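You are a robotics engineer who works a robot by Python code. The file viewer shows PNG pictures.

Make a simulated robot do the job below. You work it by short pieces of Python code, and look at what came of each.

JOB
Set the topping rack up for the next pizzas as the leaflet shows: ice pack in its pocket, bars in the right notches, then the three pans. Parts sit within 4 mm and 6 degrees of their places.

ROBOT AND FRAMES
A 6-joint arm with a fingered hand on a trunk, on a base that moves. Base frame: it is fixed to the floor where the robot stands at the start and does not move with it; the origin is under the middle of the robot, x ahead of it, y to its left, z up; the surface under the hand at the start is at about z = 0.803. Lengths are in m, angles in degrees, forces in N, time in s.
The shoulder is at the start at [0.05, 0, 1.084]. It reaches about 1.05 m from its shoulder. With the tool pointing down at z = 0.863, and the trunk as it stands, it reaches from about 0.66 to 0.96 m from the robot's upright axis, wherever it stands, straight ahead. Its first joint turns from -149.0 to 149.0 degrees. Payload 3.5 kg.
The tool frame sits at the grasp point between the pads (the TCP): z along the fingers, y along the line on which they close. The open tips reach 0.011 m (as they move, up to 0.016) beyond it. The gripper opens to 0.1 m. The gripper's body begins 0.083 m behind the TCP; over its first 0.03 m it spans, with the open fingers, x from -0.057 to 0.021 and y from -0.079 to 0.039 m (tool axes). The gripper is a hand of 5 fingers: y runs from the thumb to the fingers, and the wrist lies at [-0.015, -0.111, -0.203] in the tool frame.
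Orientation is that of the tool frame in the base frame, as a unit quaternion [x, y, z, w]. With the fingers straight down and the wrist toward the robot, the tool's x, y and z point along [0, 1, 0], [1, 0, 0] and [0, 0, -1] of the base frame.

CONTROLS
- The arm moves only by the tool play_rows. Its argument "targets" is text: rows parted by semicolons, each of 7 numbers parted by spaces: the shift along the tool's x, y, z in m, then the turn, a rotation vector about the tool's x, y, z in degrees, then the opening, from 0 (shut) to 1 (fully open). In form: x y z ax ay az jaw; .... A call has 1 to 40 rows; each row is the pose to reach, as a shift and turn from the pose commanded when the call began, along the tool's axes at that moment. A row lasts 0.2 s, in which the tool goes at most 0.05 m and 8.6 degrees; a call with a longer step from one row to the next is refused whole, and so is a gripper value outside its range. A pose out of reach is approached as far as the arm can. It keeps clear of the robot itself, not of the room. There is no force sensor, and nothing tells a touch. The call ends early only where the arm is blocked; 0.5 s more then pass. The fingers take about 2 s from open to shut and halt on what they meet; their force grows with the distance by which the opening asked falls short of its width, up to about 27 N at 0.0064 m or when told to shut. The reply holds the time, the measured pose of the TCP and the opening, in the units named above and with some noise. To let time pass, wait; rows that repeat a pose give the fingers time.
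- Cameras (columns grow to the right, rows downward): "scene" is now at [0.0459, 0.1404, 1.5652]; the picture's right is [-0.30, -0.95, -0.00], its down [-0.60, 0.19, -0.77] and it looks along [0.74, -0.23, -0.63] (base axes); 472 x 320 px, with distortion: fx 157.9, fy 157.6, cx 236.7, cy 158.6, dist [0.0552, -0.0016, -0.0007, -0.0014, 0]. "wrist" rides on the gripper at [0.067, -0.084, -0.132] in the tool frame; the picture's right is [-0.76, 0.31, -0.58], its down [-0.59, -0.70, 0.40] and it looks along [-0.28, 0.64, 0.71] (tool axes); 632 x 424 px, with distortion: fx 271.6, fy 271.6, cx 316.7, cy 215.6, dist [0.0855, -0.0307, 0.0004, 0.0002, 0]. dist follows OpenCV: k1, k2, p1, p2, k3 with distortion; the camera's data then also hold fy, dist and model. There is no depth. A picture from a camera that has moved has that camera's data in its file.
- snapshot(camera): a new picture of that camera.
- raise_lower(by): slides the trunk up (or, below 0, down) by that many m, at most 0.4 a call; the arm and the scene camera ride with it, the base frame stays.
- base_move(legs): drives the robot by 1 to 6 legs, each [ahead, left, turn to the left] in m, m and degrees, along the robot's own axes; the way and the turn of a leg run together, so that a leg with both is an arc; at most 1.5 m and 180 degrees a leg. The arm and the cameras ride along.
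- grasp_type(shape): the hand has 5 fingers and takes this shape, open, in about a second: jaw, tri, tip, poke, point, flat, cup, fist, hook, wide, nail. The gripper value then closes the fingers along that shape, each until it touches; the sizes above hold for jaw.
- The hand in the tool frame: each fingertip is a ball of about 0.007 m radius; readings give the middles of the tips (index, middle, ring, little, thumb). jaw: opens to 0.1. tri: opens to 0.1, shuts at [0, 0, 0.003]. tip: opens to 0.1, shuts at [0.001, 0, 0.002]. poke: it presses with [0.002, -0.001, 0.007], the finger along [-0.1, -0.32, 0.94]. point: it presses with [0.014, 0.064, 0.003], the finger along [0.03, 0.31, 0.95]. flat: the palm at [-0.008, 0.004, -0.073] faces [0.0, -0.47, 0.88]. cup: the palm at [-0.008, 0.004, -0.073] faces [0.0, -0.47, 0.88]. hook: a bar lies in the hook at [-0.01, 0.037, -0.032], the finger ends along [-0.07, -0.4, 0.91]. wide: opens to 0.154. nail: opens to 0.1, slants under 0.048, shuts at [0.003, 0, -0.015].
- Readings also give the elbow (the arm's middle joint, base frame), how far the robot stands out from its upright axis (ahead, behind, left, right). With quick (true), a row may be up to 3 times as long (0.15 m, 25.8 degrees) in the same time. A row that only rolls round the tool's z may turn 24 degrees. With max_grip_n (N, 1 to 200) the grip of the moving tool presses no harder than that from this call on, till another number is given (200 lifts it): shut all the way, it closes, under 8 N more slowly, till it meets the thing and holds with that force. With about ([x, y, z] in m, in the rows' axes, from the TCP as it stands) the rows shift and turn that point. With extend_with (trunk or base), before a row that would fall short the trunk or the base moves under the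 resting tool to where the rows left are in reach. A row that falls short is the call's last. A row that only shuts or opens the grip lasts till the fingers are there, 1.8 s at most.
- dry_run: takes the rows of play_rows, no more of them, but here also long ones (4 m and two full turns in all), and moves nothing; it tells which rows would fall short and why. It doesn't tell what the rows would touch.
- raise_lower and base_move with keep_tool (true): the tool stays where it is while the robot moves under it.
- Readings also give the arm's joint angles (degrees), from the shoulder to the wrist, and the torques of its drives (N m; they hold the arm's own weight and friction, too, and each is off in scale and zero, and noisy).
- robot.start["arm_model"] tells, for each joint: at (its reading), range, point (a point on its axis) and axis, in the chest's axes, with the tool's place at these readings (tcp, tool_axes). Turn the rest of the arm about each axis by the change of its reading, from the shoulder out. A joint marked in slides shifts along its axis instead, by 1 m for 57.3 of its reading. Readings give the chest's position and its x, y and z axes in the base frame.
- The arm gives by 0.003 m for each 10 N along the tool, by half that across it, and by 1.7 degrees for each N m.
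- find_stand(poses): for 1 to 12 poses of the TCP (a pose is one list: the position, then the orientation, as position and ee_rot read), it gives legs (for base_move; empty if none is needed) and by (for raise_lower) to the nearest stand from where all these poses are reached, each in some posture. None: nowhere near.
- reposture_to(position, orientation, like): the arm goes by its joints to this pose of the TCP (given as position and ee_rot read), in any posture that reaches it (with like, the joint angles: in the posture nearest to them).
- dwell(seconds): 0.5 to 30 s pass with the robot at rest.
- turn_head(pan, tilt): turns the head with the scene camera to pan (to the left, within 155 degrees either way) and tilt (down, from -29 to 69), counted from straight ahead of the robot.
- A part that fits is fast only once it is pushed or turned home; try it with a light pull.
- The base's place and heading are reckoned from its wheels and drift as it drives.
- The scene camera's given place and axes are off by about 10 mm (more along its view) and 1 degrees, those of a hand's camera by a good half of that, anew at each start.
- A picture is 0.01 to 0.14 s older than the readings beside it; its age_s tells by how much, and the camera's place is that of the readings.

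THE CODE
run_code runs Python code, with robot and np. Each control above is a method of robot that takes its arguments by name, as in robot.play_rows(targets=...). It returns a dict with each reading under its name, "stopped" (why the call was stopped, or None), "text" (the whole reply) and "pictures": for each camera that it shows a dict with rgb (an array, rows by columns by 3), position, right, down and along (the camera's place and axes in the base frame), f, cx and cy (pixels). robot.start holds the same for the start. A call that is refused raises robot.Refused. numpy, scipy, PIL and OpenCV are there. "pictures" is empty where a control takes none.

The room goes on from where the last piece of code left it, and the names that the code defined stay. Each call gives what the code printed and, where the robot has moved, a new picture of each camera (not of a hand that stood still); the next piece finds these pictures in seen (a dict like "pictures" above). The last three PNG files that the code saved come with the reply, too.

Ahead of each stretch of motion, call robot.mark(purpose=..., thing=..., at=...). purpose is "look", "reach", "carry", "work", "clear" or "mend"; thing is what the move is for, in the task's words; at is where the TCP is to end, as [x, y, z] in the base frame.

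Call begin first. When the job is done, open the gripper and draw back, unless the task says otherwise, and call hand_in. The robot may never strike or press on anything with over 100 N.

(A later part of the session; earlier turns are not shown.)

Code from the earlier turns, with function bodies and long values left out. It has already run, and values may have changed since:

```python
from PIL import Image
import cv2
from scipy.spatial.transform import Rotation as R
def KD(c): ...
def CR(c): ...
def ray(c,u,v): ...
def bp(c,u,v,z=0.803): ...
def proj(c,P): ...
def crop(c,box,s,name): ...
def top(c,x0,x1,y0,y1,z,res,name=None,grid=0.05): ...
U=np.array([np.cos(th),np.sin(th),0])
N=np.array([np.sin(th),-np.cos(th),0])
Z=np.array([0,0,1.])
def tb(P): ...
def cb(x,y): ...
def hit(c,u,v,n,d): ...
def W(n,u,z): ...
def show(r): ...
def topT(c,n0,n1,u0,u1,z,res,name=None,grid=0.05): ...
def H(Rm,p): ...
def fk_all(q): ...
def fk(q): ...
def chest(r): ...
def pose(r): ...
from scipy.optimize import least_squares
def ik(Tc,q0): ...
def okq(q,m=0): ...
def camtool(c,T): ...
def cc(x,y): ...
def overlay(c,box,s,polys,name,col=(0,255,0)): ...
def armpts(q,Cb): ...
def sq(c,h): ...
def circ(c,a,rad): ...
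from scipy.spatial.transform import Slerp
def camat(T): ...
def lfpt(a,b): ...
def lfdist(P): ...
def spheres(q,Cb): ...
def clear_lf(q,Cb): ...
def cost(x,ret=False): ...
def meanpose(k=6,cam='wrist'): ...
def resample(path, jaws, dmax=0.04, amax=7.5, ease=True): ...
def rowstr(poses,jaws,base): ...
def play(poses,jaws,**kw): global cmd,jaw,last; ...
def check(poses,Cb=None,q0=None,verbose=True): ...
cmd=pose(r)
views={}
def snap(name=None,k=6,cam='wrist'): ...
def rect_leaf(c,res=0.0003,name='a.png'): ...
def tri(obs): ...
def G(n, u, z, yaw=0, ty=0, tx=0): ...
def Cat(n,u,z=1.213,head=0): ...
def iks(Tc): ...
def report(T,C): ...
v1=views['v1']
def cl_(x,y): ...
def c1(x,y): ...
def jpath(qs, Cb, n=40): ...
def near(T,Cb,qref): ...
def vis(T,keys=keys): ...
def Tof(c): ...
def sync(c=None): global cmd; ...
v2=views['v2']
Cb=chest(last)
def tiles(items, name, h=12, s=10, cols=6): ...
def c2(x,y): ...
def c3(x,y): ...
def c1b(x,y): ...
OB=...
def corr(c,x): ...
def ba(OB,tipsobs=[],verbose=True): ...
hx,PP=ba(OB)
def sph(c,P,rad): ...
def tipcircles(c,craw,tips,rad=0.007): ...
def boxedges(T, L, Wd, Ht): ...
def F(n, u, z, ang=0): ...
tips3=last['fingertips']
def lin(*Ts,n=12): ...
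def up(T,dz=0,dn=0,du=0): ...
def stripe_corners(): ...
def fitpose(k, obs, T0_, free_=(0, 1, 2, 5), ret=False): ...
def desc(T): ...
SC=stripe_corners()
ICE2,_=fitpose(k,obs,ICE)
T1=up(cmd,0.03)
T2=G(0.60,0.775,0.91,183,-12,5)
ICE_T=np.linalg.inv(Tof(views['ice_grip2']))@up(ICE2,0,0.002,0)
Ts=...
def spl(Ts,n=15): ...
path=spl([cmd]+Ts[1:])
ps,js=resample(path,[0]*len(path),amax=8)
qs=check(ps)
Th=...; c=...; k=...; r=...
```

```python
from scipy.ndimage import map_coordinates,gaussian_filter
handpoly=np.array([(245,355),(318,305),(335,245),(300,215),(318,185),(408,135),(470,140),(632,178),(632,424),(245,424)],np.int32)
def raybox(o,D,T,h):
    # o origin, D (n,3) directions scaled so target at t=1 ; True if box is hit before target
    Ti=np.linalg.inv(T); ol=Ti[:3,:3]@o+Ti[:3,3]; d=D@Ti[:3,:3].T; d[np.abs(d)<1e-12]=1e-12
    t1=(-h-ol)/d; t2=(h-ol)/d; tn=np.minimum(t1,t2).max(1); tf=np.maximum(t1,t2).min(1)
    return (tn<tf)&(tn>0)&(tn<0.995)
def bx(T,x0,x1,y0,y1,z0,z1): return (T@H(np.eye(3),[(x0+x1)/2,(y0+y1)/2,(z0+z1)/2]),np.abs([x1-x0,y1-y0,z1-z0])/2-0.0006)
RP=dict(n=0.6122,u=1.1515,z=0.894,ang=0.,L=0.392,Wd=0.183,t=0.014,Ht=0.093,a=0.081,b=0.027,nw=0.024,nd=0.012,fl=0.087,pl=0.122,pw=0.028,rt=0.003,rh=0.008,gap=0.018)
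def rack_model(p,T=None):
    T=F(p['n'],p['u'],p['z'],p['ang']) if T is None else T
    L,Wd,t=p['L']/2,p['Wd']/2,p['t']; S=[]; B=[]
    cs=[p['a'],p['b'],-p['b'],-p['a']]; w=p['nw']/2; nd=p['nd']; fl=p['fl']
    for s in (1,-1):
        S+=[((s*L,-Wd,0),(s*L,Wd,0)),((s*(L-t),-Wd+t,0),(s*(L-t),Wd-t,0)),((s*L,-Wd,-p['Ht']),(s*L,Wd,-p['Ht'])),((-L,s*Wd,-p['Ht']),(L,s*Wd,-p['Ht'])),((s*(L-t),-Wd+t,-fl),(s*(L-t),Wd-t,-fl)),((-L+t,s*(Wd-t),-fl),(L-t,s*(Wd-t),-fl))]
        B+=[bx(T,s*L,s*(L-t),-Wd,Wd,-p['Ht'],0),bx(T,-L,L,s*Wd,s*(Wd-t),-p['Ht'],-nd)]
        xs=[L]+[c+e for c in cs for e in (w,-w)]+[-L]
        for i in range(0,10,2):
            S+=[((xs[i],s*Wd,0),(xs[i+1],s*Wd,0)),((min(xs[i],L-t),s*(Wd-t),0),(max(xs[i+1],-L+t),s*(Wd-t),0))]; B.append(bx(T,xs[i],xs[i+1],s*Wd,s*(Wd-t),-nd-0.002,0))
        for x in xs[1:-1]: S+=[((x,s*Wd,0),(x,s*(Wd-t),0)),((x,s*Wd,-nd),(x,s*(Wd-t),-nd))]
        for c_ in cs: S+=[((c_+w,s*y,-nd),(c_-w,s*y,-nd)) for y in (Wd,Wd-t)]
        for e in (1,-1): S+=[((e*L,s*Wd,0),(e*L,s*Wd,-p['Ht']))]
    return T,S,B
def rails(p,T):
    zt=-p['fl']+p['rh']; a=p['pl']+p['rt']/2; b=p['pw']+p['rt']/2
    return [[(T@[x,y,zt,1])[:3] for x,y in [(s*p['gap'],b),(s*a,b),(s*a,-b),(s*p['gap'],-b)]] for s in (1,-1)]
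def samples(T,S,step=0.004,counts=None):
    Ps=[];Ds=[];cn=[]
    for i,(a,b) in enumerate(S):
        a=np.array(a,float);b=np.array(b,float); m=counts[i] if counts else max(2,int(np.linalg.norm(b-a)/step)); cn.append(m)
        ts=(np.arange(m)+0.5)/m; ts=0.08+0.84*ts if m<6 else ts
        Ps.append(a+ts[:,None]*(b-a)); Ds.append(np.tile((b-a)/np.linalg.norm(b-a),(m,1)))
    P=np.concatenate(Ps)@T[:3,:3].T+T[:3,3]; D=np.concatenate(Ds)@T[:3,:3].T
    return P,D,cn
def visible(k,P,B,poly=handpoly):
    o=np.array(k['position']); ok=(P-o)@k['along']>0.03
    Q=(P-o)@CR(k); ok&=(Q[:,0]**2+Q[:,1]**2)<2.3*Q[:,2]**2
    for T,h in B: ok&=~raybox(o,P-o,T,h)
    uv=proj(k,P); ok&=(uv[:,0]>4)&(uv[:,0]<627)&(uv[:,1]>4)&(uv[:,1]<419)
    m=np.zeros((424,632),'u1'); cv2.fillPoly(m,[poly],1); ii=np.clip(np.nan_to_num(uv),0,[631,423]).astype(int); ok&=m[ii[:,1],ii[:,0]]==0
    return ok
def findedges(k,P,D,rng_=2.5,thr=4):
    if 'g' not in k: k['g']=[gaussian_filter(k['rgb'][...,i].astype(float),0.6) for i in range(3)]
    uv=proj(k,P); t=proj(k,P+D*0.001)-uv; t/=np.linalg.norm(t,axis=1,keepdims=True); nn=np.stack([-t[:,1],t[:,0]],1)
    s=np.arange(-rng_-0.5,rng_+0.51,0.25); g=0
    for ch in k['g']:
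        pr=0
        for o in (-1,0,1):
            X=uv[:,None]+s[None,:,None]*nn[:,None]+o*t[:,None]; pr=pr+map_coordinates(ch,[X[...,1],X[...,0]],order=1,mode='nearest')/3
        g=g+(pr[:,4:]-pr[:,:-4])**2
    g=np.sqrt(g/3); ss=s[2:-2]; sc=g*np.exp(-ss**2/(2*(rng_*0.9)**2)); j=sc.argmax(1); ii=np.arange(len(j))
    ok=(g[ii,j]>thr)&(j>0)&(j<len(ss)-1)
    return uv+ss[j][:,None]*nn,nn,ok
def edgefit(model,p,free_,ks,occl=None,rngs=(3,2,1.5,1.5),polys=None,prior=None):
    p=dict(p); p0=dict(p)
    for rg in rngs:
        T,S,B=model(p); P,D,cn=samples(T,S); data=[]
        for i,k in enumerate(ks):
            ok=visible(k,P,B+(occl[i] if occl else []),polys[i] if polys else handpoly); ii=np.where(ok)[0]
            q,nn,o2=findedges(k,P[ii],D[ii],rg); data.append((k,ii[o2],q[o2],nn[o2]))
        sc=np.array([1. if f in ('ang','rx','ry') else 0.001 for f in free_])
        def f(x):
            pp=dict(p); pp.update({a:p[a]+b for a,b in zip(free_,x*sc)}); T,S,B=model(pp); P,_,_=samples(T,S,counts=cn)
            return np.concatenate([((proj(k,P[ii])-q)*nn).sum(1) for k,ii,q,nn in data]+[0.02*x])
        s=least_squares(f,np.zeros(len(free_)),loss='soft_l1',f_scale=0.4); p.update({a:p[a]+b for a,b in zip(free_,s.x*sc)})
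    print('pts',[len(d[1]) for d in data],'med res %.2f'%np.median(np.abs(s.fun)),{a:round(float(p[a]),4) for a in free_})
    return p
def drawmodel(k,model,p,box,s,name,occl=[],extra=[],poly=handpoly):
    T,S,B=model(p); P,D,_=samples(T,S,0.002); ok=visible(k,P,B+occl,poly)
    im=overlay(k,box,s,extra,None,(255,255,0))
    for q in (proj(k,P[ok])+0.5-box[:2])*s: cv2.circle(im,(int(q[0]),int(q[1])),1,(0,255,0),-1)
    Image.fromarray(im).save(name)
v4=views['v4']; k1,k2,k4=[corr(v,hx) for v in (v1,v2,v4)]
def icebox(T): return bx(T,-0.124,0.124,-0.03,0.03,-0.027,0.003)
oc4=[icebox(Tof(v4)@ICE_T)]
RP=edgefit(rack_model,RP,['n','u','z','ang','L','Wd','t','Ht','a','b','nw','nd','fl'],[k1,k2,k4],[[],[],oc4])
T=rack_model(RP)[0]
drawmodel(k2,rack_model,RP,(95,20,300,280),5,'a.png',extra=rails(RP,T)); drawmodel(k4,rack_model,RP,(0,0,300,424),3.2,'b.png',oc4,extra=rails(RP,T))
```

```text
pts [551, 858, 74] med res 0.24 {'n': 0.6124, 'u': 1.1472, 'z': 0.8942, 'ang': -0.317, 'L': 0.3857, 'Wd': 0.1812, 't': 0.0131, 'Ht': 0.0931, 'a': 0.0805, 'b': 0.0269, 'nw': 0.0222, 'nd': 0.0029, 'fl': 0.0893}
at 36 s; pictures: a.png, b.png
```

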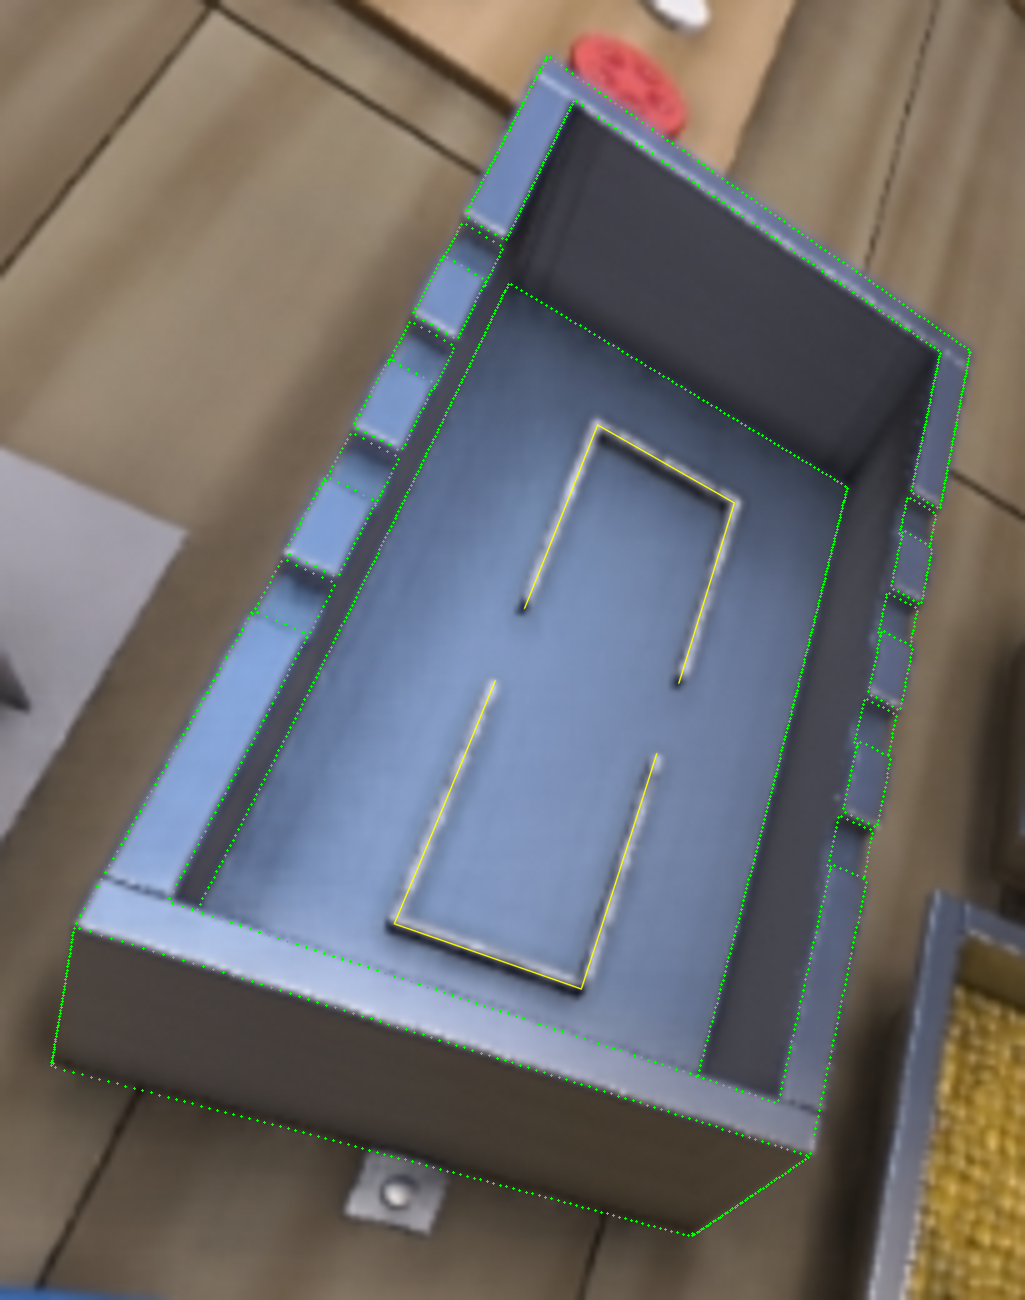

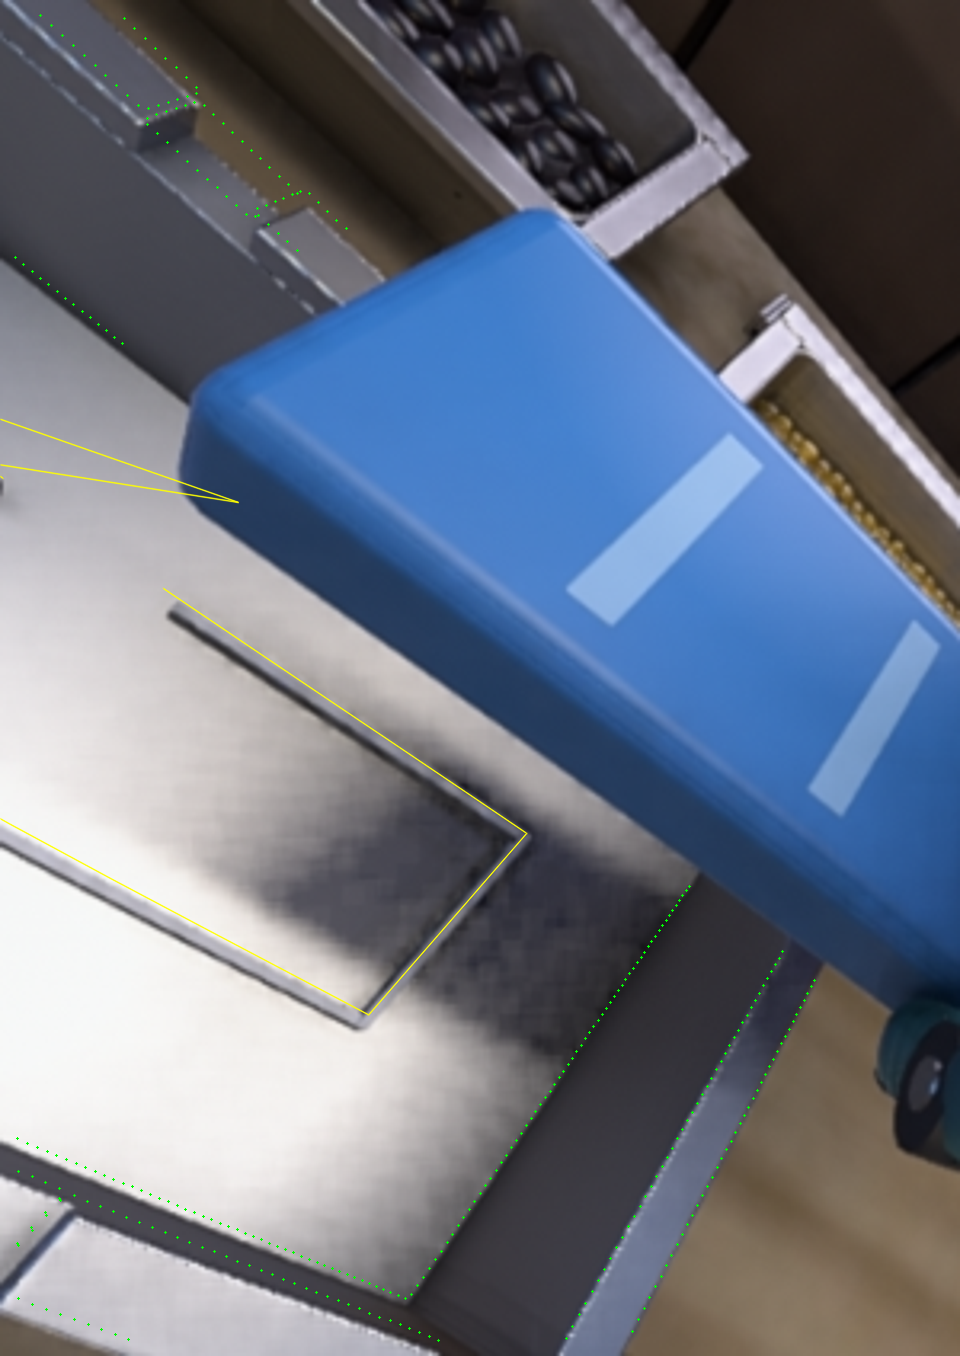

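```python
OB['pkBR']=dict(v2=c2(601,757),v4=c3(461,733)); OB['pkFR']=dict(v2=c2(470,712),v4=c3(315,894)); OB['gapBR']=dict(v1=c1(472,310),v2=c2(652,600),v4=c3(153,531))
OB['kBR']=dict(v1=c1(945,414),leaf=cl_(441,567),v4=c3(654,136)); OB['yBL']['v4']=c3(693,264); OB['yBR']['v4']=c3(924,543)
OB['plateR']['ice_pre']=c3(900,375); OB['plateR']['ice_grip']=c3(818,425); OB['barA']['ice_pre']=c3(843,221); OB['barB']['ice_pre']=c3(794,146); OB['barA']['ice_grip']=c3(757,258); OB['barB']['ice_grip']=c3(699,166)
OB['screw']['ice_lift']=c3(934,1075); OB['seam']['ice_lift']=c3(803,328); OB['rFR']['ice_pre']=c3(1226,963)
OB['red2']=dict(v1=c1b(445,1683),v4=c3(1123,1135)); del OB['red2']
hx,PP=ba(OB)
```

```text
hand-eye mm,mrad [  2.94  -1.82   3.1  -10.86  -3.16 -10.83] sd [1.27 0.97 1.56 1.55 1.32 1.36] rms 14.56
s1a [0.5287 0.8506 0.8264] {'v1': [-0.5, -0.1], 'v2': [0.2, 0.2]}
s1b [0.5657 0.8548 0.8277] {'v1': [-0.3, -0.1], 'v2': [0.2, 0.1]}
s2a [0.533  0.8105 0.8273] {'v1': [-0.1, 0.0], 'v2': [0.1, 0.0], 'v3': [0.0, -0.0]}
s2b [0.5698 0.8148 0.8282] {'v1': [-0.3, -0.5], 'v2': [-0.0, 0.2], 'v3': [-0.1, 0.1]}
s3a [0.5373 0.7696 0.8284] {'v1': [-0.0, 0.1], 'v3': [0.0, 0.0]}
s3b [0.574  0.7746 0.828 ] {'v1': [-0.0, -0.3], 'v2': [-0.5, 0.1], 'v3': [-0.1, 0.3]}
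s4a [0.5414 0.7296 0.8282] {'v1': [0.0, 0.1], 'v3': [0.0, 0.0]}
s4b [0.5782 0.7339 0.8286] {'v1': [0.0, 0.1], 'v3': [0.0, 0.0]}
s5a [0.5459 0.6898 0.8295] {'v1': [0.1, 0.2], 'v3': [0.1, 0.0]}
s5b [0.5823 0.6939 0.8286] {'v1': [0.1, 0.1], 'v3': [0.0, 0.0]}
plateR [0.4855 0.7199 0.8037] {'v1': [0.3, 0.0], 'v3': [0.2, -0.0], 'ice_pre': [-0.6, 1.0], 'ice_grip': [0.3, -1.2]}
plateL [0.4851 1.1439 0.7996] {'v1': [-0.4, -0.3], 'v2': [0.2, 0.4]}
supR [0.4735 0.8018 0.8057] {'v1': [-0.0, 0.1], 'v3': [0.0, 0.0]}
supL [0.4747 1.0584 0.8021] {'v1': [0.2, 0.2], 'v2': [-0.1, -0.2]}
barA [0.4886 0.6786 0.8175] {'v1': [0.2, -0.1], 'v3': [0.4, 0.1], 'ice_pre': [-0.3, 0.4], 'ice_grip': [0.0, -2.1]}
barB [0.4895 0.6585 0.8176] {'v1': [-0.0, -0.3], 'v3': [0.1, 0.4], 'ice_pre': [-0.4, 0.2], 'ice_grip': [0.1, -2.3]}
seam [0.4062 0.7194 0.7995] {'v1': [0.0, 0.7], 'v3': [-0.1, 1.5], 'ice_lift': [0.8, -0.5]}
screw [0.6116 0.946  0.8007] {'v1': [0.5, 0.5], 'v2': [1.0, -0.5], 'ice_lift': [0.1, -1.9]}
rFR [0.517  0.9695 0.8647] {'v1': [-4.3, 5.9], 'v2': [0.0, -0.1], 'v3': [-26.4, -2.8], 'ice_pre': [77.1, 10.6]}
rBR [0.7048 0.9575 0.8904] {'v1': [0.4, 0.0], 'v2': [-0.2, -0.1]}
rBRb [0.7032 0.9572 0.7993] {'v1': [0.7, 0.0], 'v2': [-0.3, -0.1]}
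rFRb [0.5201 0.9578 0.8008] {'v1': [0.1, 0.1], 'v2': [-0.1, -0.1]}
kBL [0.8785 1.3104 0.8626] {'v1': [0.7, 0.3], 'v2': [-0.5, -0.5], 'leaf': [0.1, 0.1]}
kFL [0.774  1.3029 0.8619] {'v1': [0.1, -0.2], 'v2': [-0.3, 1.1], 'leaf': [0.3, -0.2]}
kFR [0.7749 1.1258 0.8652] {'v1': [0.3, -0.1], 'v2': [-0.4, 0.2], 'leaf': [0.1, -0.2]}
yBL [0.8449 1.0845 0.8661] {'v1': [-0.0, 0.3], 'v2': [-0.1, -0.1], 'leaf': [0.1, -0.1], 'v4': [0.1, -0.0]}
yBR [0.845  0.9094 0.8655] {'v1': [0.0, -0.4], 'v2': [-1.4, 0.3], 'leaf': [-0.0, 0.3], 'v4': [0.0, -1.4]}
yFL [0.745  1.0886 0.8597] {'v1': [-0.1, -0.0], 'v2': [0.1, 0.0]}
yFR [0.744  0.9114 0.861 ] {'v1': [0.2, 0.0], 'v2': [-0.1, -0.0]}
rdFL [0.7364 0.8494 0.8638] {'v1': [-0.1, -0.0], 'v2': [0.0, 0.0]}
rdBL [0.8957 0.8426 0.8653] {'v1': [-0.1, 0.1], 'leaf': [0.2, -0.1]}
rdBR [0.8902 0.6668 0.8647] {'v1': [-0.1, 0.1], 'leaf': [0.2, -0.1]}
pkFL [0.584  1.2723 0.8116] {'v1': [-0.0, -0.0], 'v2': [0.0, 0.0]}
pkBL [0.6444 1.2771 0.8088] {'v1': [-0.2, -0.1], 'v2': [0.2, 0.1]}
pkBR [0.6398 1.0239 0.8184] {'v2': [-0.3, -0.0], 'v4': [0.1, -0.1]}
pkFR [0.5804 1.0253 0.8154] {'v2': [-0.9, -0.1], 'v4': [0.1, -0.2]}
gapBR [0.6412 1.1259 0.8134] {'v1': [-0.5, -0.2], 'v2': [-0.6, 0.4], 'v4': [0.1, -0.3]}
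kBR [0.8847 1.1317 0.8626] {'v1': [0.4, -0.2], 'leaf': [0.0, 0.6], 'v4': [-0.2, 0.0]}
at 36 s; pictures: none, as the robot has not moved
```

```python
del OB['rFR']['ice_pre']; OB['rFRb']['ice_pre']=c3(1226,963); del OB['rFRb']['ice_pre']
for kk in OB: OB[kk].pop('ice_grip',None)
def ba2(OB,tipsobs=[],verbose=True,sp=0.6,sr=2.0,zpri={}):
    names=list(OB); P0=np.array([tri([(corr(views[v],hx),*uv) for v,uv in OB[k].items()])[0] for k in names])
    vs=sorted({v for k in OB for v in OB[k]}); nv=len(vs); o=6+6*nv
    def f(x):
        P=x[o:].reshape(-1,3)*1e-3+P0; res=[]
        for j,v in enumerate(vs):
            c=corr(views[v],(x[:6]+x[6+6*j:12+6*j])*1e-3); ii=[i for i,k in enumerate(names) if v in OB[k]]
            res.append(((proj(c,P[ii])-np.array([OB[names[i]][v] for i in ii]))/0.4).ravel()); res.append(x[6+6*j:12+6*j]/[sp,sp,sp,sr,sr,sr])
        for v,t,uv in tipsobs:
            T=Tof(views[v]); res.append((proj(corr(views[v],x[:6]*1e-3),(T@np.r_[t,1])[:3])[0]-uv)/1.0)
        res.append([(P[names.index(k)][2]-z)/0.001 for k,z in zpri.items()])
        res.append(x[:3]/5); res.append(x[3:6]/10)
        return np.concatenate(res)
    s=least_squares(f,np.zeros(o+3*len(names)),loss='soft_l1'); h=s.x[:6]*1e-3; P=s.x[o:].reshape(-1,3)*1e-3+P0
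    cov=np.linalg.inv(s.jac.T@s.jac); print('hand-eye mm,mrad',s.x[:6].round(2),'sd',np.sqrt(np.diag(cov))[:6].round(2),'rms',np.sqrt(np.mean(s.fun**2)).round(2))
    pv={v:s.x[6+6*j:12+6*j]*1e-3 for j,v in enumerate(vs)}
    for v in vs: print(v,(pv[v]*1e3).round(1))
    if verbose:
        for k,p_ in zip(names,P): print(k,(tb(p_*10)/10).round(4),{v:np.round(proj(corr(views[v],h+pv[v]),p_)[0]-uv,1).tolist() for v,uv in OB[k].items()})
    return h,dict(zip(names,P)),pv
ft=robot.start['fingertips']
def cT(x,y): return (240+x/5-0.5,160+y/5-0.5)
tipsobs=[('v1',ft[0],cT(477,196)),('v1',ft[1],cT(546,272)),('v1',ft[2],cT(643,328)),('v3',tips3[0],(1107/3.4-0.5,90+402/3.4-0.5)),('v3',tips3[1],(1167/3.4-0.5,90+452/3.4-0.5))]
hx,PP,pv=ba2(OB,tipsobs,zpri={'seam':0.803,'rBRb':0.803,'rFRb':0.803})
```

```text
hand-eye mm,mrad [ -0.47   1.47   4.78  -3.06   2.45 -11.49] sd [0.71 0.75 1.01 3.1  2.75 2.91] rms 0.57
ice_lift [ 0.6 -0.6  0.2  4.   2.2 -0.2]
ice_pre [ 0.   0.3 -0.  -0.7  0.   0.1]
leaf [ 0.1  0.2 -0.  -2.   0.2  0.9]
v1 [-0.1  0.   0.2 -0.7 -0.4 -0.8]
v2 [-0.1  0.3 -0.1 -1.1 -1.4 -1.4]
v3 [ 0.1  0.1 -0.2  0.3  0.4  0.5]
v4 [ 0.3 -0.6 -0.   3.   1.2  0.4]
s1a [0.5297 0.8502 0.8258] {'v1': [-0.3, -0.1], 'v2': [0.1, 0.1]}
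s1b [0.5663 0.8544 0.8275] {'v1': [-0.2, -0.1], 'v2': [0.1, 0.1]}
s2a [0.534  0.8105 0.8256] {'v1': [0.0, 0.2], 'v2': [0.1, -0.1], 'v3': [0.1, -0.1]}
s2b [0.5706 0.8149 0.8265] {'v1': [-0.2, -0.2], 'v2': [0.1, 0.1], 'v3': [-0.0, 0.0]}
s3a [0.5383 0.7702 0.826 ] {'v1': [-0.0, 0.1], 'v3': [0.0, 0.0]}
s3b [0.575  0.775  0.8262] {'v1': [0.1, -0.2], 'v2': [-0.4, 0.0], 'v3': [-0.1, 0.2]}
s4a [0.5425 0.7305 0.8256] {'v1': [0.0, 0.1], 'v3': [0.0, 0.0]}
s4b [0.5793 0.7348 0.8261] {'v1': [0.0, 0.1], 'v3': [0.0, 0.0]}
s5a [0.5471 0.6909 0.8266] {'v1': [0.0, 0.1], 'v3': [0.0, 0.0]}
s5b [0.5835 0.6951 0.8257] {'v1': [0.0, 0.1], 'v3': [0.0, 0.0]}
plateR [0.4866 0.7203 0.8017] {'v1': [0.1, -0.0], 'v3': [0.0, -0.3], 'ice_pre': [0.0, 0.2]}
plateL [0.4854 1.1403 0.8018] {'v1': [-0.2, -0.2], 'v2': [0.1, 0.3]}
supR [0.4747 0.8018 0.8043] {'v1': [0.0, -0.0], 'v3': [-0.0, -0.0]}
supL [0.4754 1.056  0.8031] {'v1': [0.4, 0.3], 'v2': [-0.2, -0.4]}
barA [0.4897 0.6791 0.8147] {'v1': [0.0, -0.1], 'v3': [-0.0, -0.1], 'ice_pre': [-0.0, 0.1]}
barB [0.4907 0.6591 0.8148] {'v1': [-0.3, -0.3], 'v3': [-0.2, 0.2], 'ice_pre': [0.0, -0.2]}
seam [0.4084 0.7183 0.8007] {'v1': [0.2, 0.4], 'v3': [0.3, -0.0], 'ice_lift': [0.1, -0.0]}
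screw [0.6109 0.9446 0.8008] {'v1': [0.1, 0.9], 'v2': [0.2, -0.2], 'ice_lift': [0.1, -0.2]}
rFR [0.521  0.9539 0.895 ] {'v1': [0.1, -0.3], 'v2': [-0.1, 0.1], 'v3': [-0.1, 0.0]}
rBR [0.703  0.9556 0.8922] {'v1': [0.3, 0.0], 'v2': [-0.2, -0.1]}
rBRb [0.7018 0.9555 0.8028] {'v1': [0.5, -0.2], 'v2': [-0.2, 0.0]}
rFRb [0.5209 0.9558 0.8027] {'v1': [0.4, -0.1], 'v2': [-0.2, -0.1]}
kBL [0.8758 1.31   0.8651] {'v1': [0.3, 0.4], 'v2': [-0.3, -1.0], 'leaf': [0.0, 0.1]}
kFL [0.7718 1.302  0.864 ] {'v1': [-0.2, -0.1], 'v2': [-0.1, 0.6], 'leaf': [0.3, -0.2]}
kFR [0.7734 1.1251 0.8665] {'v1': [0.1, 0.1], 'v2': [-0.1, -0.1], 'leaf': [0.0, 0.0]}
yBL [0.844  1.0852 0.8668] {'v1': [-0.2, 0.5], 'v2': [0.3, -0.6], 'leaf': [-0.1, -0.3], 'v4': [0.1, 0.1]}
yBR [0.845  0.9102 0.8658] {'v1': [0.1, -0.2], 'v2': [-0.5, 0.1], 'leaf': [-0.2, 0.3], 'v4': [0.1, -0.6]}
yFL [0.7421 1.0847 0.8638] {'v1': [-0.3, -0.0], 'v2': [0.2, 0.1]}
yFR [0.7426 0.9107 0.8624] {'v1': [-0.0, -0.0], 'v2': [0.0, 0.0]}
rdFL [0.7354 0.8494 0.8643] {'v1': [-0.3, -0.0], 'v2': [0.2, 0.0]}
rdBL [0.8957 0.8439 0.8661] {'v1': [-0.1, 0.1], 'leaf': [0.1, -0.0]}
rdBR [0.8908 0.6686 0.8647] {'v1': [-0.0, 0.0], 'leaf': [0.0, -0.0]}
pkFL [0.5827 1.2649 0.8171] {'v1': [0.0, 0.0], 'v2': [-0.0, -0.0]}
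pkBL [0.6422 1.2689 0.8154] {'v1': [-0.2, -0.1], 'v2': [0.2, 0.1]}
pkBR [0.6407 1.0238 0.8174] {'v2': [0.4, 0.0], 'v4': [-0.1, 0.2]}
pkFR [0.5817 1.0248 0.8143] {'v2': [0.0, 0.0], 'v4': [-0.0, 0.0]}
gapBR [0.6409 1.1247 0.8147] {'v1': [-0.4, -0.1], 'v2': [-0.2, 0.1], 'v4': [0.1, -0.2]}
kBR [0.8831 1.1325 0.864 ] {'v1': [0.1, -0.2], 'leaf': [-0.1, 0.5], 'v4': [-0.1, -0.0]}
at 36 s; pictures: none, as the robot has not moved
```

```python
k1,k2,k4=[corr(views[v],hx+pv[v]) for v in ('v1','v2','v4')]
def rack_model2(p,T=None):
    T,S,B=rack_model(p,T); zt=-p['fl']+p['rh']; a=p['pl']; b=p['pw']; t=p['rt']; g=p['gap']
    for s in (1,-1):
        for e in (1,-1):
            S+=[((s*g,e*b,zt),(s*a,e*b,zt)),((s*g,e*(b+t),zt),(s*(a+t),e*(b+t),zt))]; B.append(bx(T,s*g,s*(a+t),e*b,e*(b+t),-p['fl']-0.002,zt))
        S+=[((s*a,b,zt),(s*a,-b,zt)),((s*(a+t),b+t,zt),(s*(a+t),-b-t,zt))]
    return T,S,B
RP.update(nd=0.007,n=0.6115,u=1.146,pl=0.1215,pw=0.0282,gap=0.02)
RP=edgefit(rack_model,RP,['n','u','z','ang','L','Wd','t','Ht','a','b','nw','nd','fl'],[k1,k2,k4],[[],[],oc4],rngs=(2.5,1.5,1.5))
RP=edgefit(rack_model2,RP,['pl','pw','rt','rh'],[k1,k2,k4],[[],[],oc4],rngs=(1.5,1.2,1.2))
drawmodel(k2,rack_model2,RP,(95,20,300,280),5,'a.png'); drawmodel(k4,rack_model2,RP,(0,0,300,424),3.2,'b.png',oc4)
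d=W(0.005,1.08,0)
r=robot.base_move(legs=[[float(d[0]),float(d[1]),0]],keep_tool=True); last=r; show(r); print(r['fingertips'])
```

```text
pts [538, 847, 144] med res 0.24 {'n': 0.6118, 'u': 1.1465, 'z': 0.8939, 'ang': -0.1577, 'L': 0.3847, 'Wd': 0.1816, 't': 0.0132, 'Ht': 0.0932, 'a': 0.0814, 'b': 0.0265, 'nw': 0.0224, 'nd': 0.0092, 'fl': 0.0891}
pts [724, 1105, 255] med res 0.20 {'pl': 0.1215, 'pw': 0.0285, 'rt': 0.0031, 'rh': 0.0084}
stopped None
time 57.6
position [1.1664, 0.084, 1.0003]
ee_rot [0.944, 0.311, -0.103, 0.024]
finger_gap 0.0504
joint angles [97.4, 89.4, 0.0, 13.6, 19.6, -56.6, -53.8]
joint torques [-1.31, 22.5, -0.67, -2.83, 0.37, 0.87, 0.17]
robot x, y, heading [1.1702, 0.8977, 0.2]
chest position [1.1666, 0.8996, 1.2131]
trunk travel left (down, up) [-0.709, 0.001]
tcp(n,u,z) [0.619 0.992 1.   ]
[[0.0053, 0.0302, 0.0032], [-0.0112, 0.0305, 0.0046], [-0.0277, 0.0302, 0.0004], [-0.0428, 0.0537, -0.0202], [0.0003, -0.0355, 0.0017]]
at 58 s; pictures: scene, wrist, a.png, b.png
```

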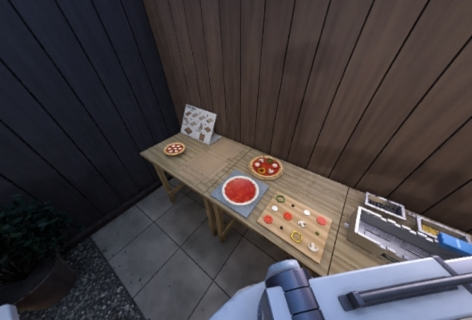

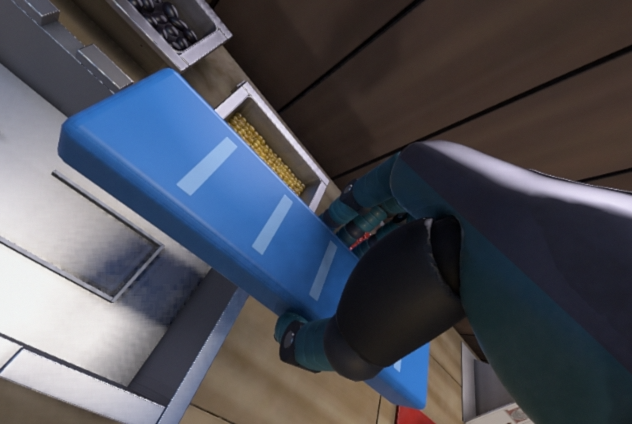

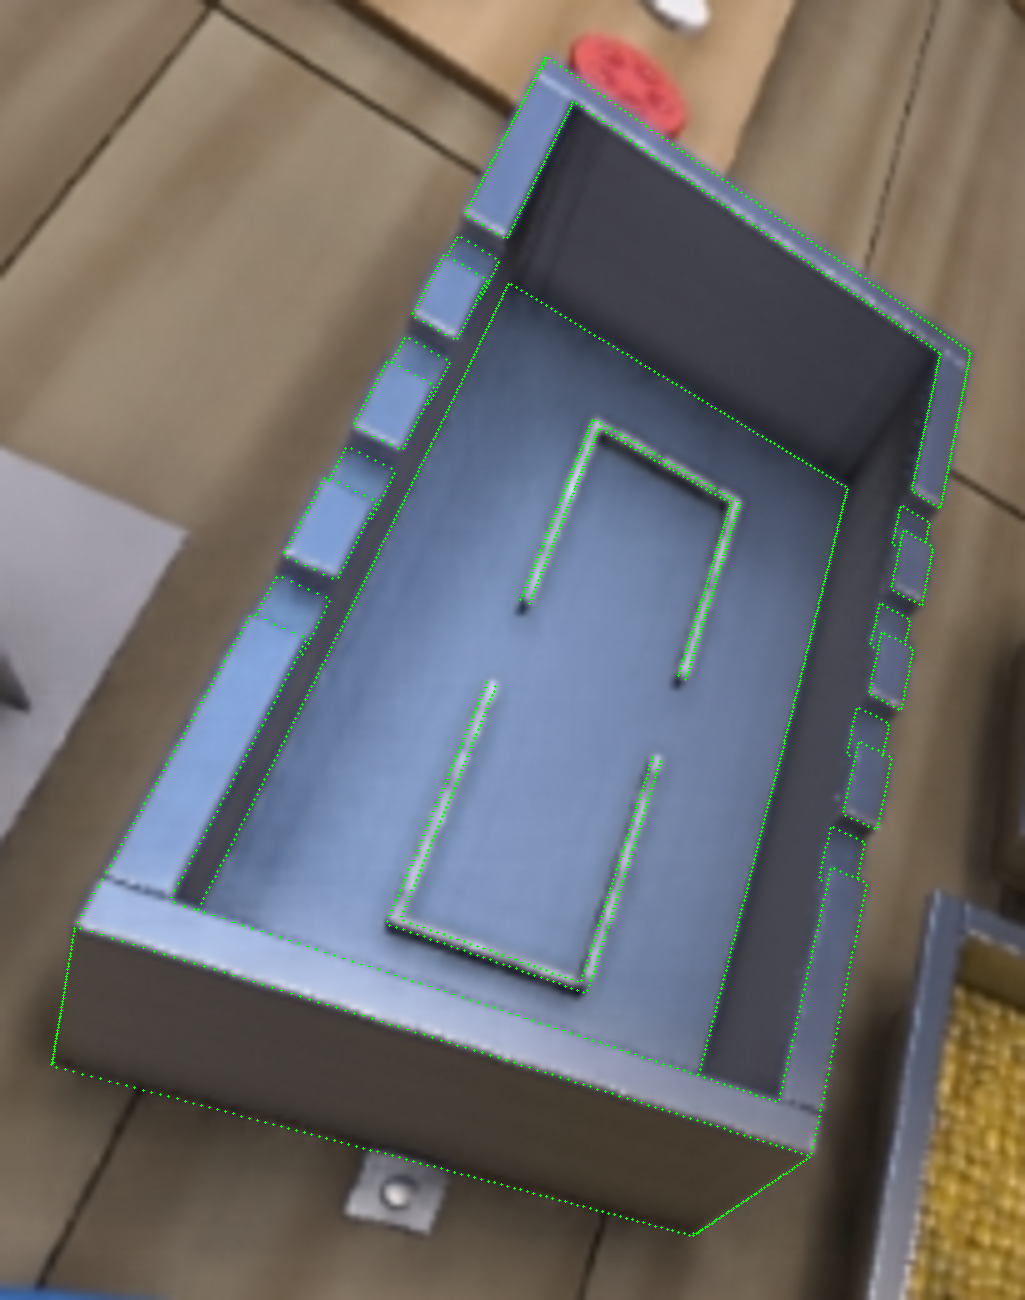

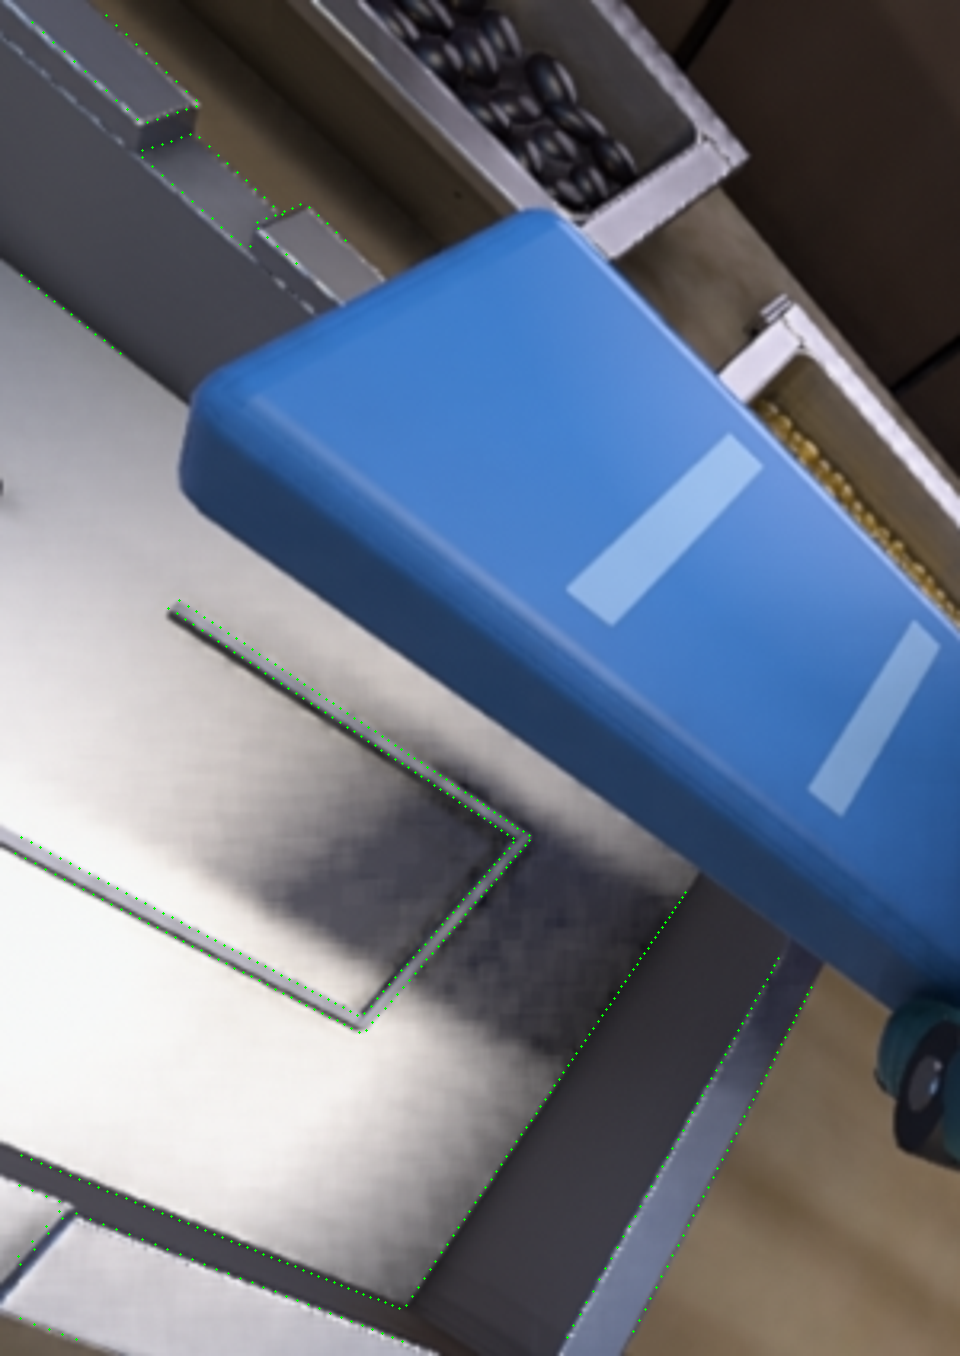

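```python
O=np.zeros(3)
def W(n,u,z): return O+n*N+u*U+z*Z
def tb(P): P=np.array(P)-O; return np.round([P@N,P@U,P[2]],3)
def tb4(P): P=np.array(P)-O; return np.round([P@N,P@U,P[2]],4)
def V(n,u,z): return n*N+u*U+z*Z
def up(T,dz=0,dn=0,du=0): T=T.copy(); T[:3,3]+=V(dn,du,dz); return T
def desc(T):
    x=T[:3,0]; return 'n,u,z %s ang %.2f zaxis(n,u) %s'%(tb4(T[:3,3]),np.degrees(np.arctan2(-x@N,x@U)),np.degrees([T[:3,2]@N,T[:3,2]@U]).round(1))
def sync(c=None):
    global cmd
    c=c or robot.snapshot(camera='wrist')['pictures']['wrist']; T=Tof(c); d=(T[:3,3]-cmd[:3,3])*1000
    print('sync mm',np.round([d@N,d@U,d[2]],1),'deg',np.degrees(R.from_matrix(T[:3,:3]@cmd[:3,:3].T).magnitude()).round(2)); cmd=T
def topT(c,n0,n1,u0,u1,z,res,name=None,grid=0.05):
    c2=dict(c); M=np.stack([N,U,Z])
    for k in ['right','down','along']: c2[k]=M@np.array(c[k])
    c2['position']=M@(np.array(c['position'])-O)
    return top(c2,n0,n1,u0,u1,z,res,name,grid)
RP0=dict(RP)
def reframe(Track):
    # move the table frame so that the rack keeps its nominal coordinates
    global O,N,U
    D=Track@np.linalg.inv(F(RP0['n'],RP0['u'],RP0['z'],RP0['ang'])); a=np.arctan2(D[1,0],D[0,0]); Rz=R.from_euler('z',a).as_matrix()
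    N=Rz@N; U=Rz@U; O=Track[:3,3]-V(RP0['n'],RP0['u'],RP0['z']); O[2]=0
    print('frame turned %.2f deg; O'%np.degrees(a),O.round(4))
c=snap('v5'); k=corr(c,hx); sync(c)
zt=-RP['fl']+RP['rh']
obs=[([-0.123,-0.030,zt],(163,247.5)),([-0.123,0.030,zt],(113,300)),([-RP['L']/2+RP['t'],RP['Wd']/2-RP['t'],-RP['fl']],(127,381)),([-0.02,-0.03,zt],(53,171))]
T,e=fitpose(k,obs,rack_model(RP)[0],(0,1,5)); print(desc(T),e); reframe(T)
oc=[icebox(Tof(c)@ICE_T)]
RP=edgefit(rack_model2,RP0,['n','u','z','ang'],[k],[oc])
drawmodel(k,rack_model2,RP,(0,0,300,424),3.2,'a.png',oc)
crop(c,(40,50,440,424),3.4,'b.png')
```

```text
sync mm [-10.9   2.9   0.7] deg 0.46
n,u,z [0.6118 1.1601 0.8939] ang 0.75 zaxis(n,u) [0. 0.] 2.159303129458798
frame turned 0.90 deg; O [ 0.014  -0.0123  0.    ]
pts [280] med res 0.25 {'n': 0.6115, 'u': 1.1467, 'z': 0.8939, 'ang': -0.516}
at 58 s; pictures: a.png, b.png
```

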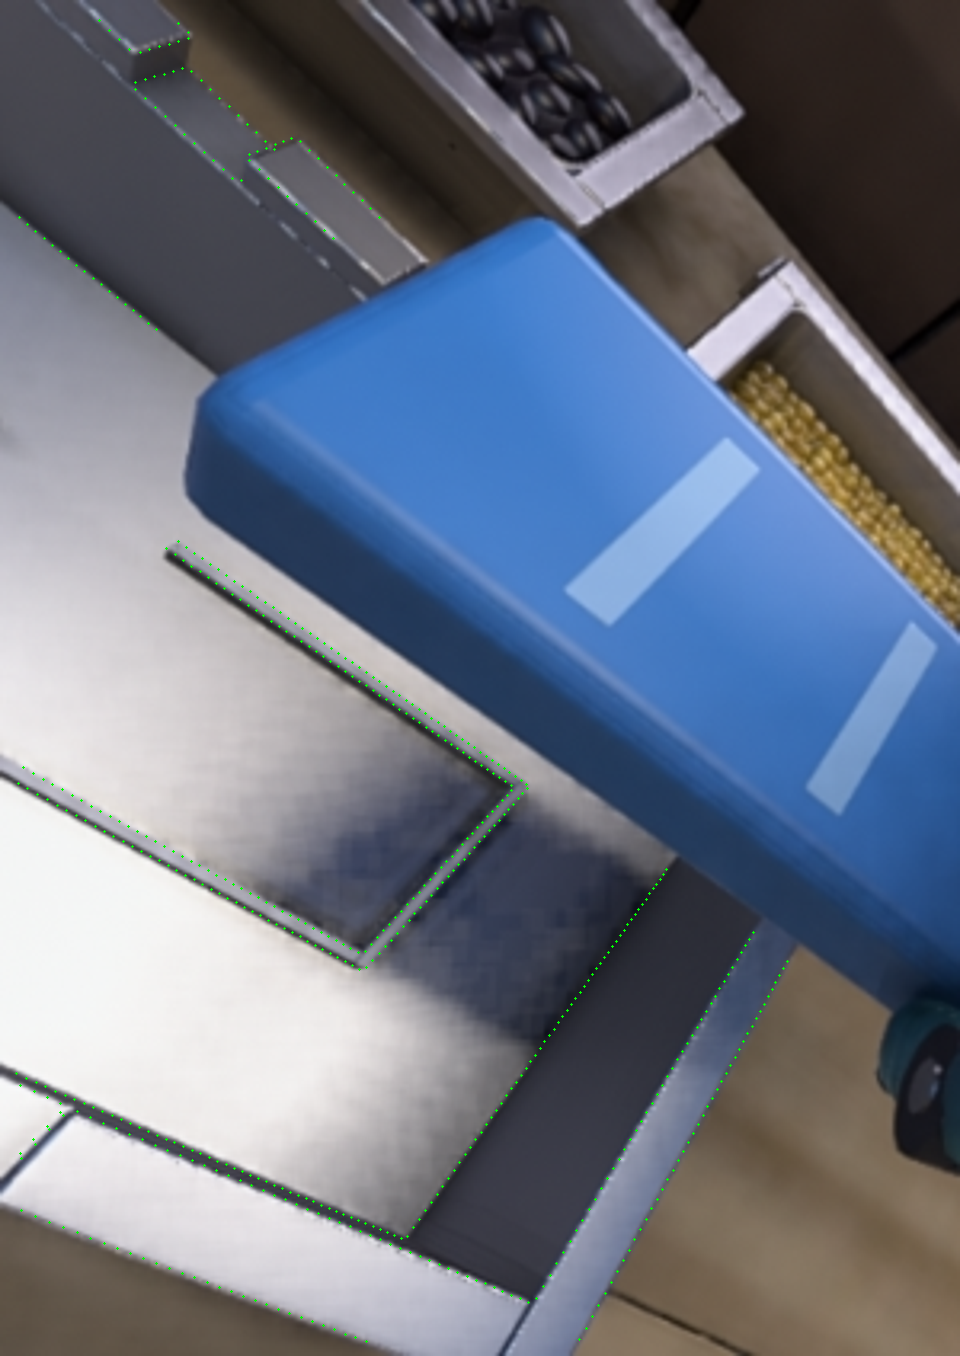

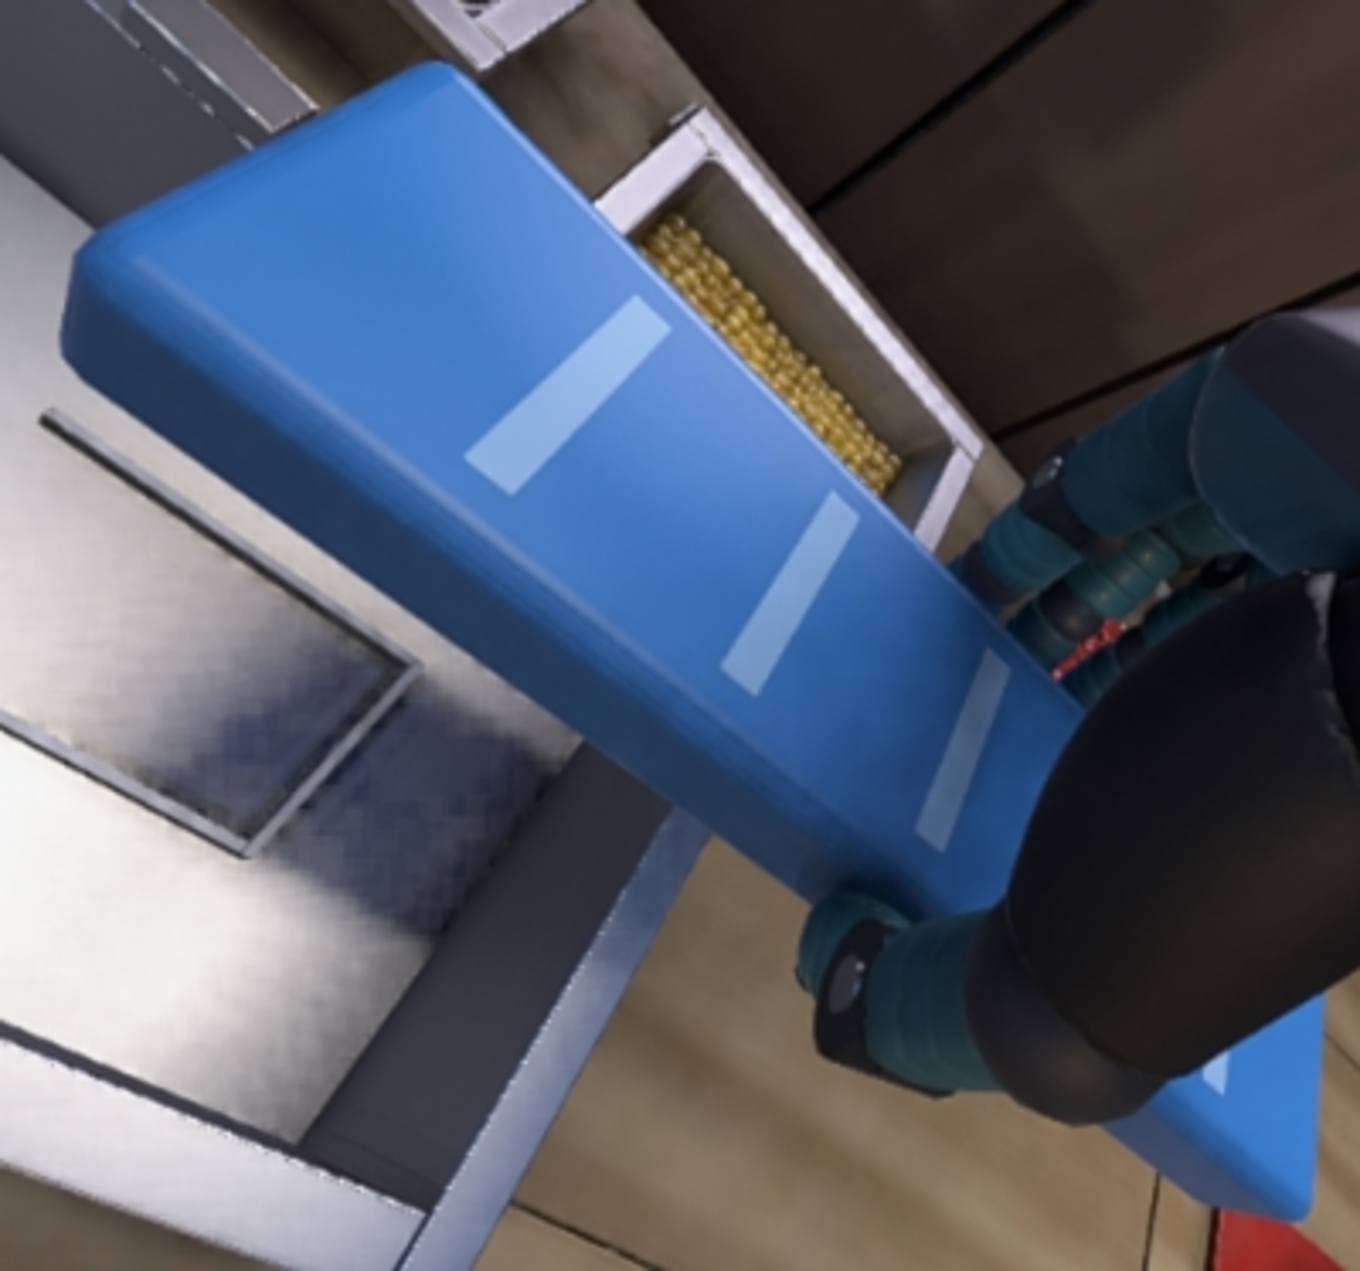

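```python
reframe(rack_model(RP)[0]); RP=dict(RP0)
def Tpar(p): return F(p['n'],p['u'],p['z'],p['ang'])@H(R.from_euler('XY',[p['rx'],p['ry']],degrees=True).as_matrix(),[0,0,0])
def parT(T):
    n,u,z=(T[:3,3]-O)@np.stack([N,U,Z],1); e=R.from_matrix(F(0,0,0,0)[:3,:3].T@T[:3,:3]).as_euler('ZXY',degrees=True)
    return dict(n=n,u=u,z=z,ang=e[0],rx=e[1],ry=e[2])
def rbox_sil(o,L,Wd,Ht,r):
    # silhouette segments of a rounded box (top at z=0) from local camera point o
    S=[]; h=np.array([L/2-r,Wd/2-r,Ht/2-r]); cen=np.array([0,0,-Ht/2])
    for ax in range(3):
        i,j=[a for a in range(3) if a!=ax]
        for si in (1,-1):
            for sj in (1,-1):
                c=cen.copy(); c[i]+=si*h[i]; c[j]+=sj*h[j]; d=(o-c)[[i,j]]; D=np.linalg.norm(d); ph=np.arctan2(d[1],d[0]); al=np.arccos(r/D)
                for a in (ph+al,ph-al):
                    nn=np.array([np.cos(a),np.sin(a)])
                    if nn[0]*si>0 and nn[1]*sj>0:
                        q=c.copy(); q[i]+=r*nn[0]; q[j]+=r*nn[1]; A=q.copy(); B=q.copy(); A[ax]+=h[ax]; B[ax]-=h[ax]; S.append((A,B))
    return S
def ice_model_for(k):
    def m(p):
        T=Tpar(p); o=(np.linalg.inv(T)@np.r_[k['position'],1])[:3]; S=rbox_sil(o,p['L'],p['Wd'],p['Ht'],p['r'])
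        for i in range(5):
            x=(2-i)*p['sp']; a=p['sw']/2; b=p['sl']/2; z=p['sz']
            S+=[((x+a,-b,z),(x+a,b,z)),((x-a,-b,z),(x-a,b,z)),((x-a,b,z),(x+a,b,z)),((x-a,-b,z),(x+a,-b,z))]
        return T,S,[]
    return m
IP=dict(L=0.24,Wd=0.053,Ht=0.024,r=0.004,sp=0.04,sw=0.006,sl=0.037,sz=0.0004)
def c5(x,y): return (40+x/3.4-0.5,50+y/3.4-0.5)
obs=[(SC[4,-1,1],c5(638,294)),(SC[4,1,1],c5(672,328)),(SC[4,-1,-1],c5(464,457)),(SC[4,1,-1],c5(511,495)),(SC[3,-1,1],c5(835,490)),(SC[3,1,1],c5(860,516)),(SC[3,-1,-1],c5(720,668)),(SC[3,1,-1],c5(754,696)),(SC[2,-1,1],c5(988,648)),(SC[2,1,1],c5(1010,668)),(SC[2,-1,-1],c5(915,833)),(SC[2,1,-1],c5(942,854)),(SC[0,1,-1],c5(1224,1094))]
T,e=fitpose(k,obs,Tof(c)@ICE_T,range(6)); print(desc(T),e)
hp2=np.array([(268,325),(285,305),(333,310),(336,285),(357,255),(312,215),(385,150),(408,135),(470,140),(632,178),(632,424),(440,424),(440,335),(385,368),(380,385),(365,385),(272,375)],np.int32)
IP.update(parT(T)); im_=ice_model_for(k)
IP=edgefit(im_,IP,['n','u','z','ang','rx','ry','sw','sl'],[k],polys=[hp2],rngs=(3,2))
IP=edgefit(im_,IP,['n','u','z','ang','rx','ry','sw','sl','L','Wd','Ht'],[k],polys=[hp2],rngs=(3,2,1.5))
drawmodel(k,im_,IP,(40,50,440,424),3.4,'a.png',poly=hp2)
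ICE_T=np.linalg.inv(Tof(c))@Tpar(IP); print(ICE_T.round(4))
```

```text
frame turned -0.36 deg; O [ 0.0128 -0.004   0.    ]
n,u,z [0.6146 0.9812 1.0097] ang 179.10 zaxis(n,u) [0.1 2.9] 0.28482591267971985
pts [130] med res 0.15 {'n': 0.6142, 'u': 0.9811, 'z': 1.0093, 'ang': 178.9357, 'rx': 0.6006, 'ry': -2.9501, 'sw': 0.0067, 'sl': 0.0365}
pts [159] med res 0.02 {'n': 0.6145, 'u': 0.9811, 'z': 1.0092, 'ang': 179.0904, 'rx': -0.0931, 'ry': -2.9569, 'sw': 0.0067, 'sl': 0.037, 'L': 0.2396, 'Wd': 0.0541, 'Ht': 0.0275}
[[-9.873e-01 -1.390e-02 -1.580e-01  2.000e-04]
 [-1.140e-02  9.998e-01 -1.680e-02 -3.400e-03]
 [ 1.582e-01 -1.480e-02 -9.873e-01 -8.700e-03]
 [ 0.000e+00  0.000e+00  0.000e+00  1.000e+00]]
at 58 s; pictures: a.png
```

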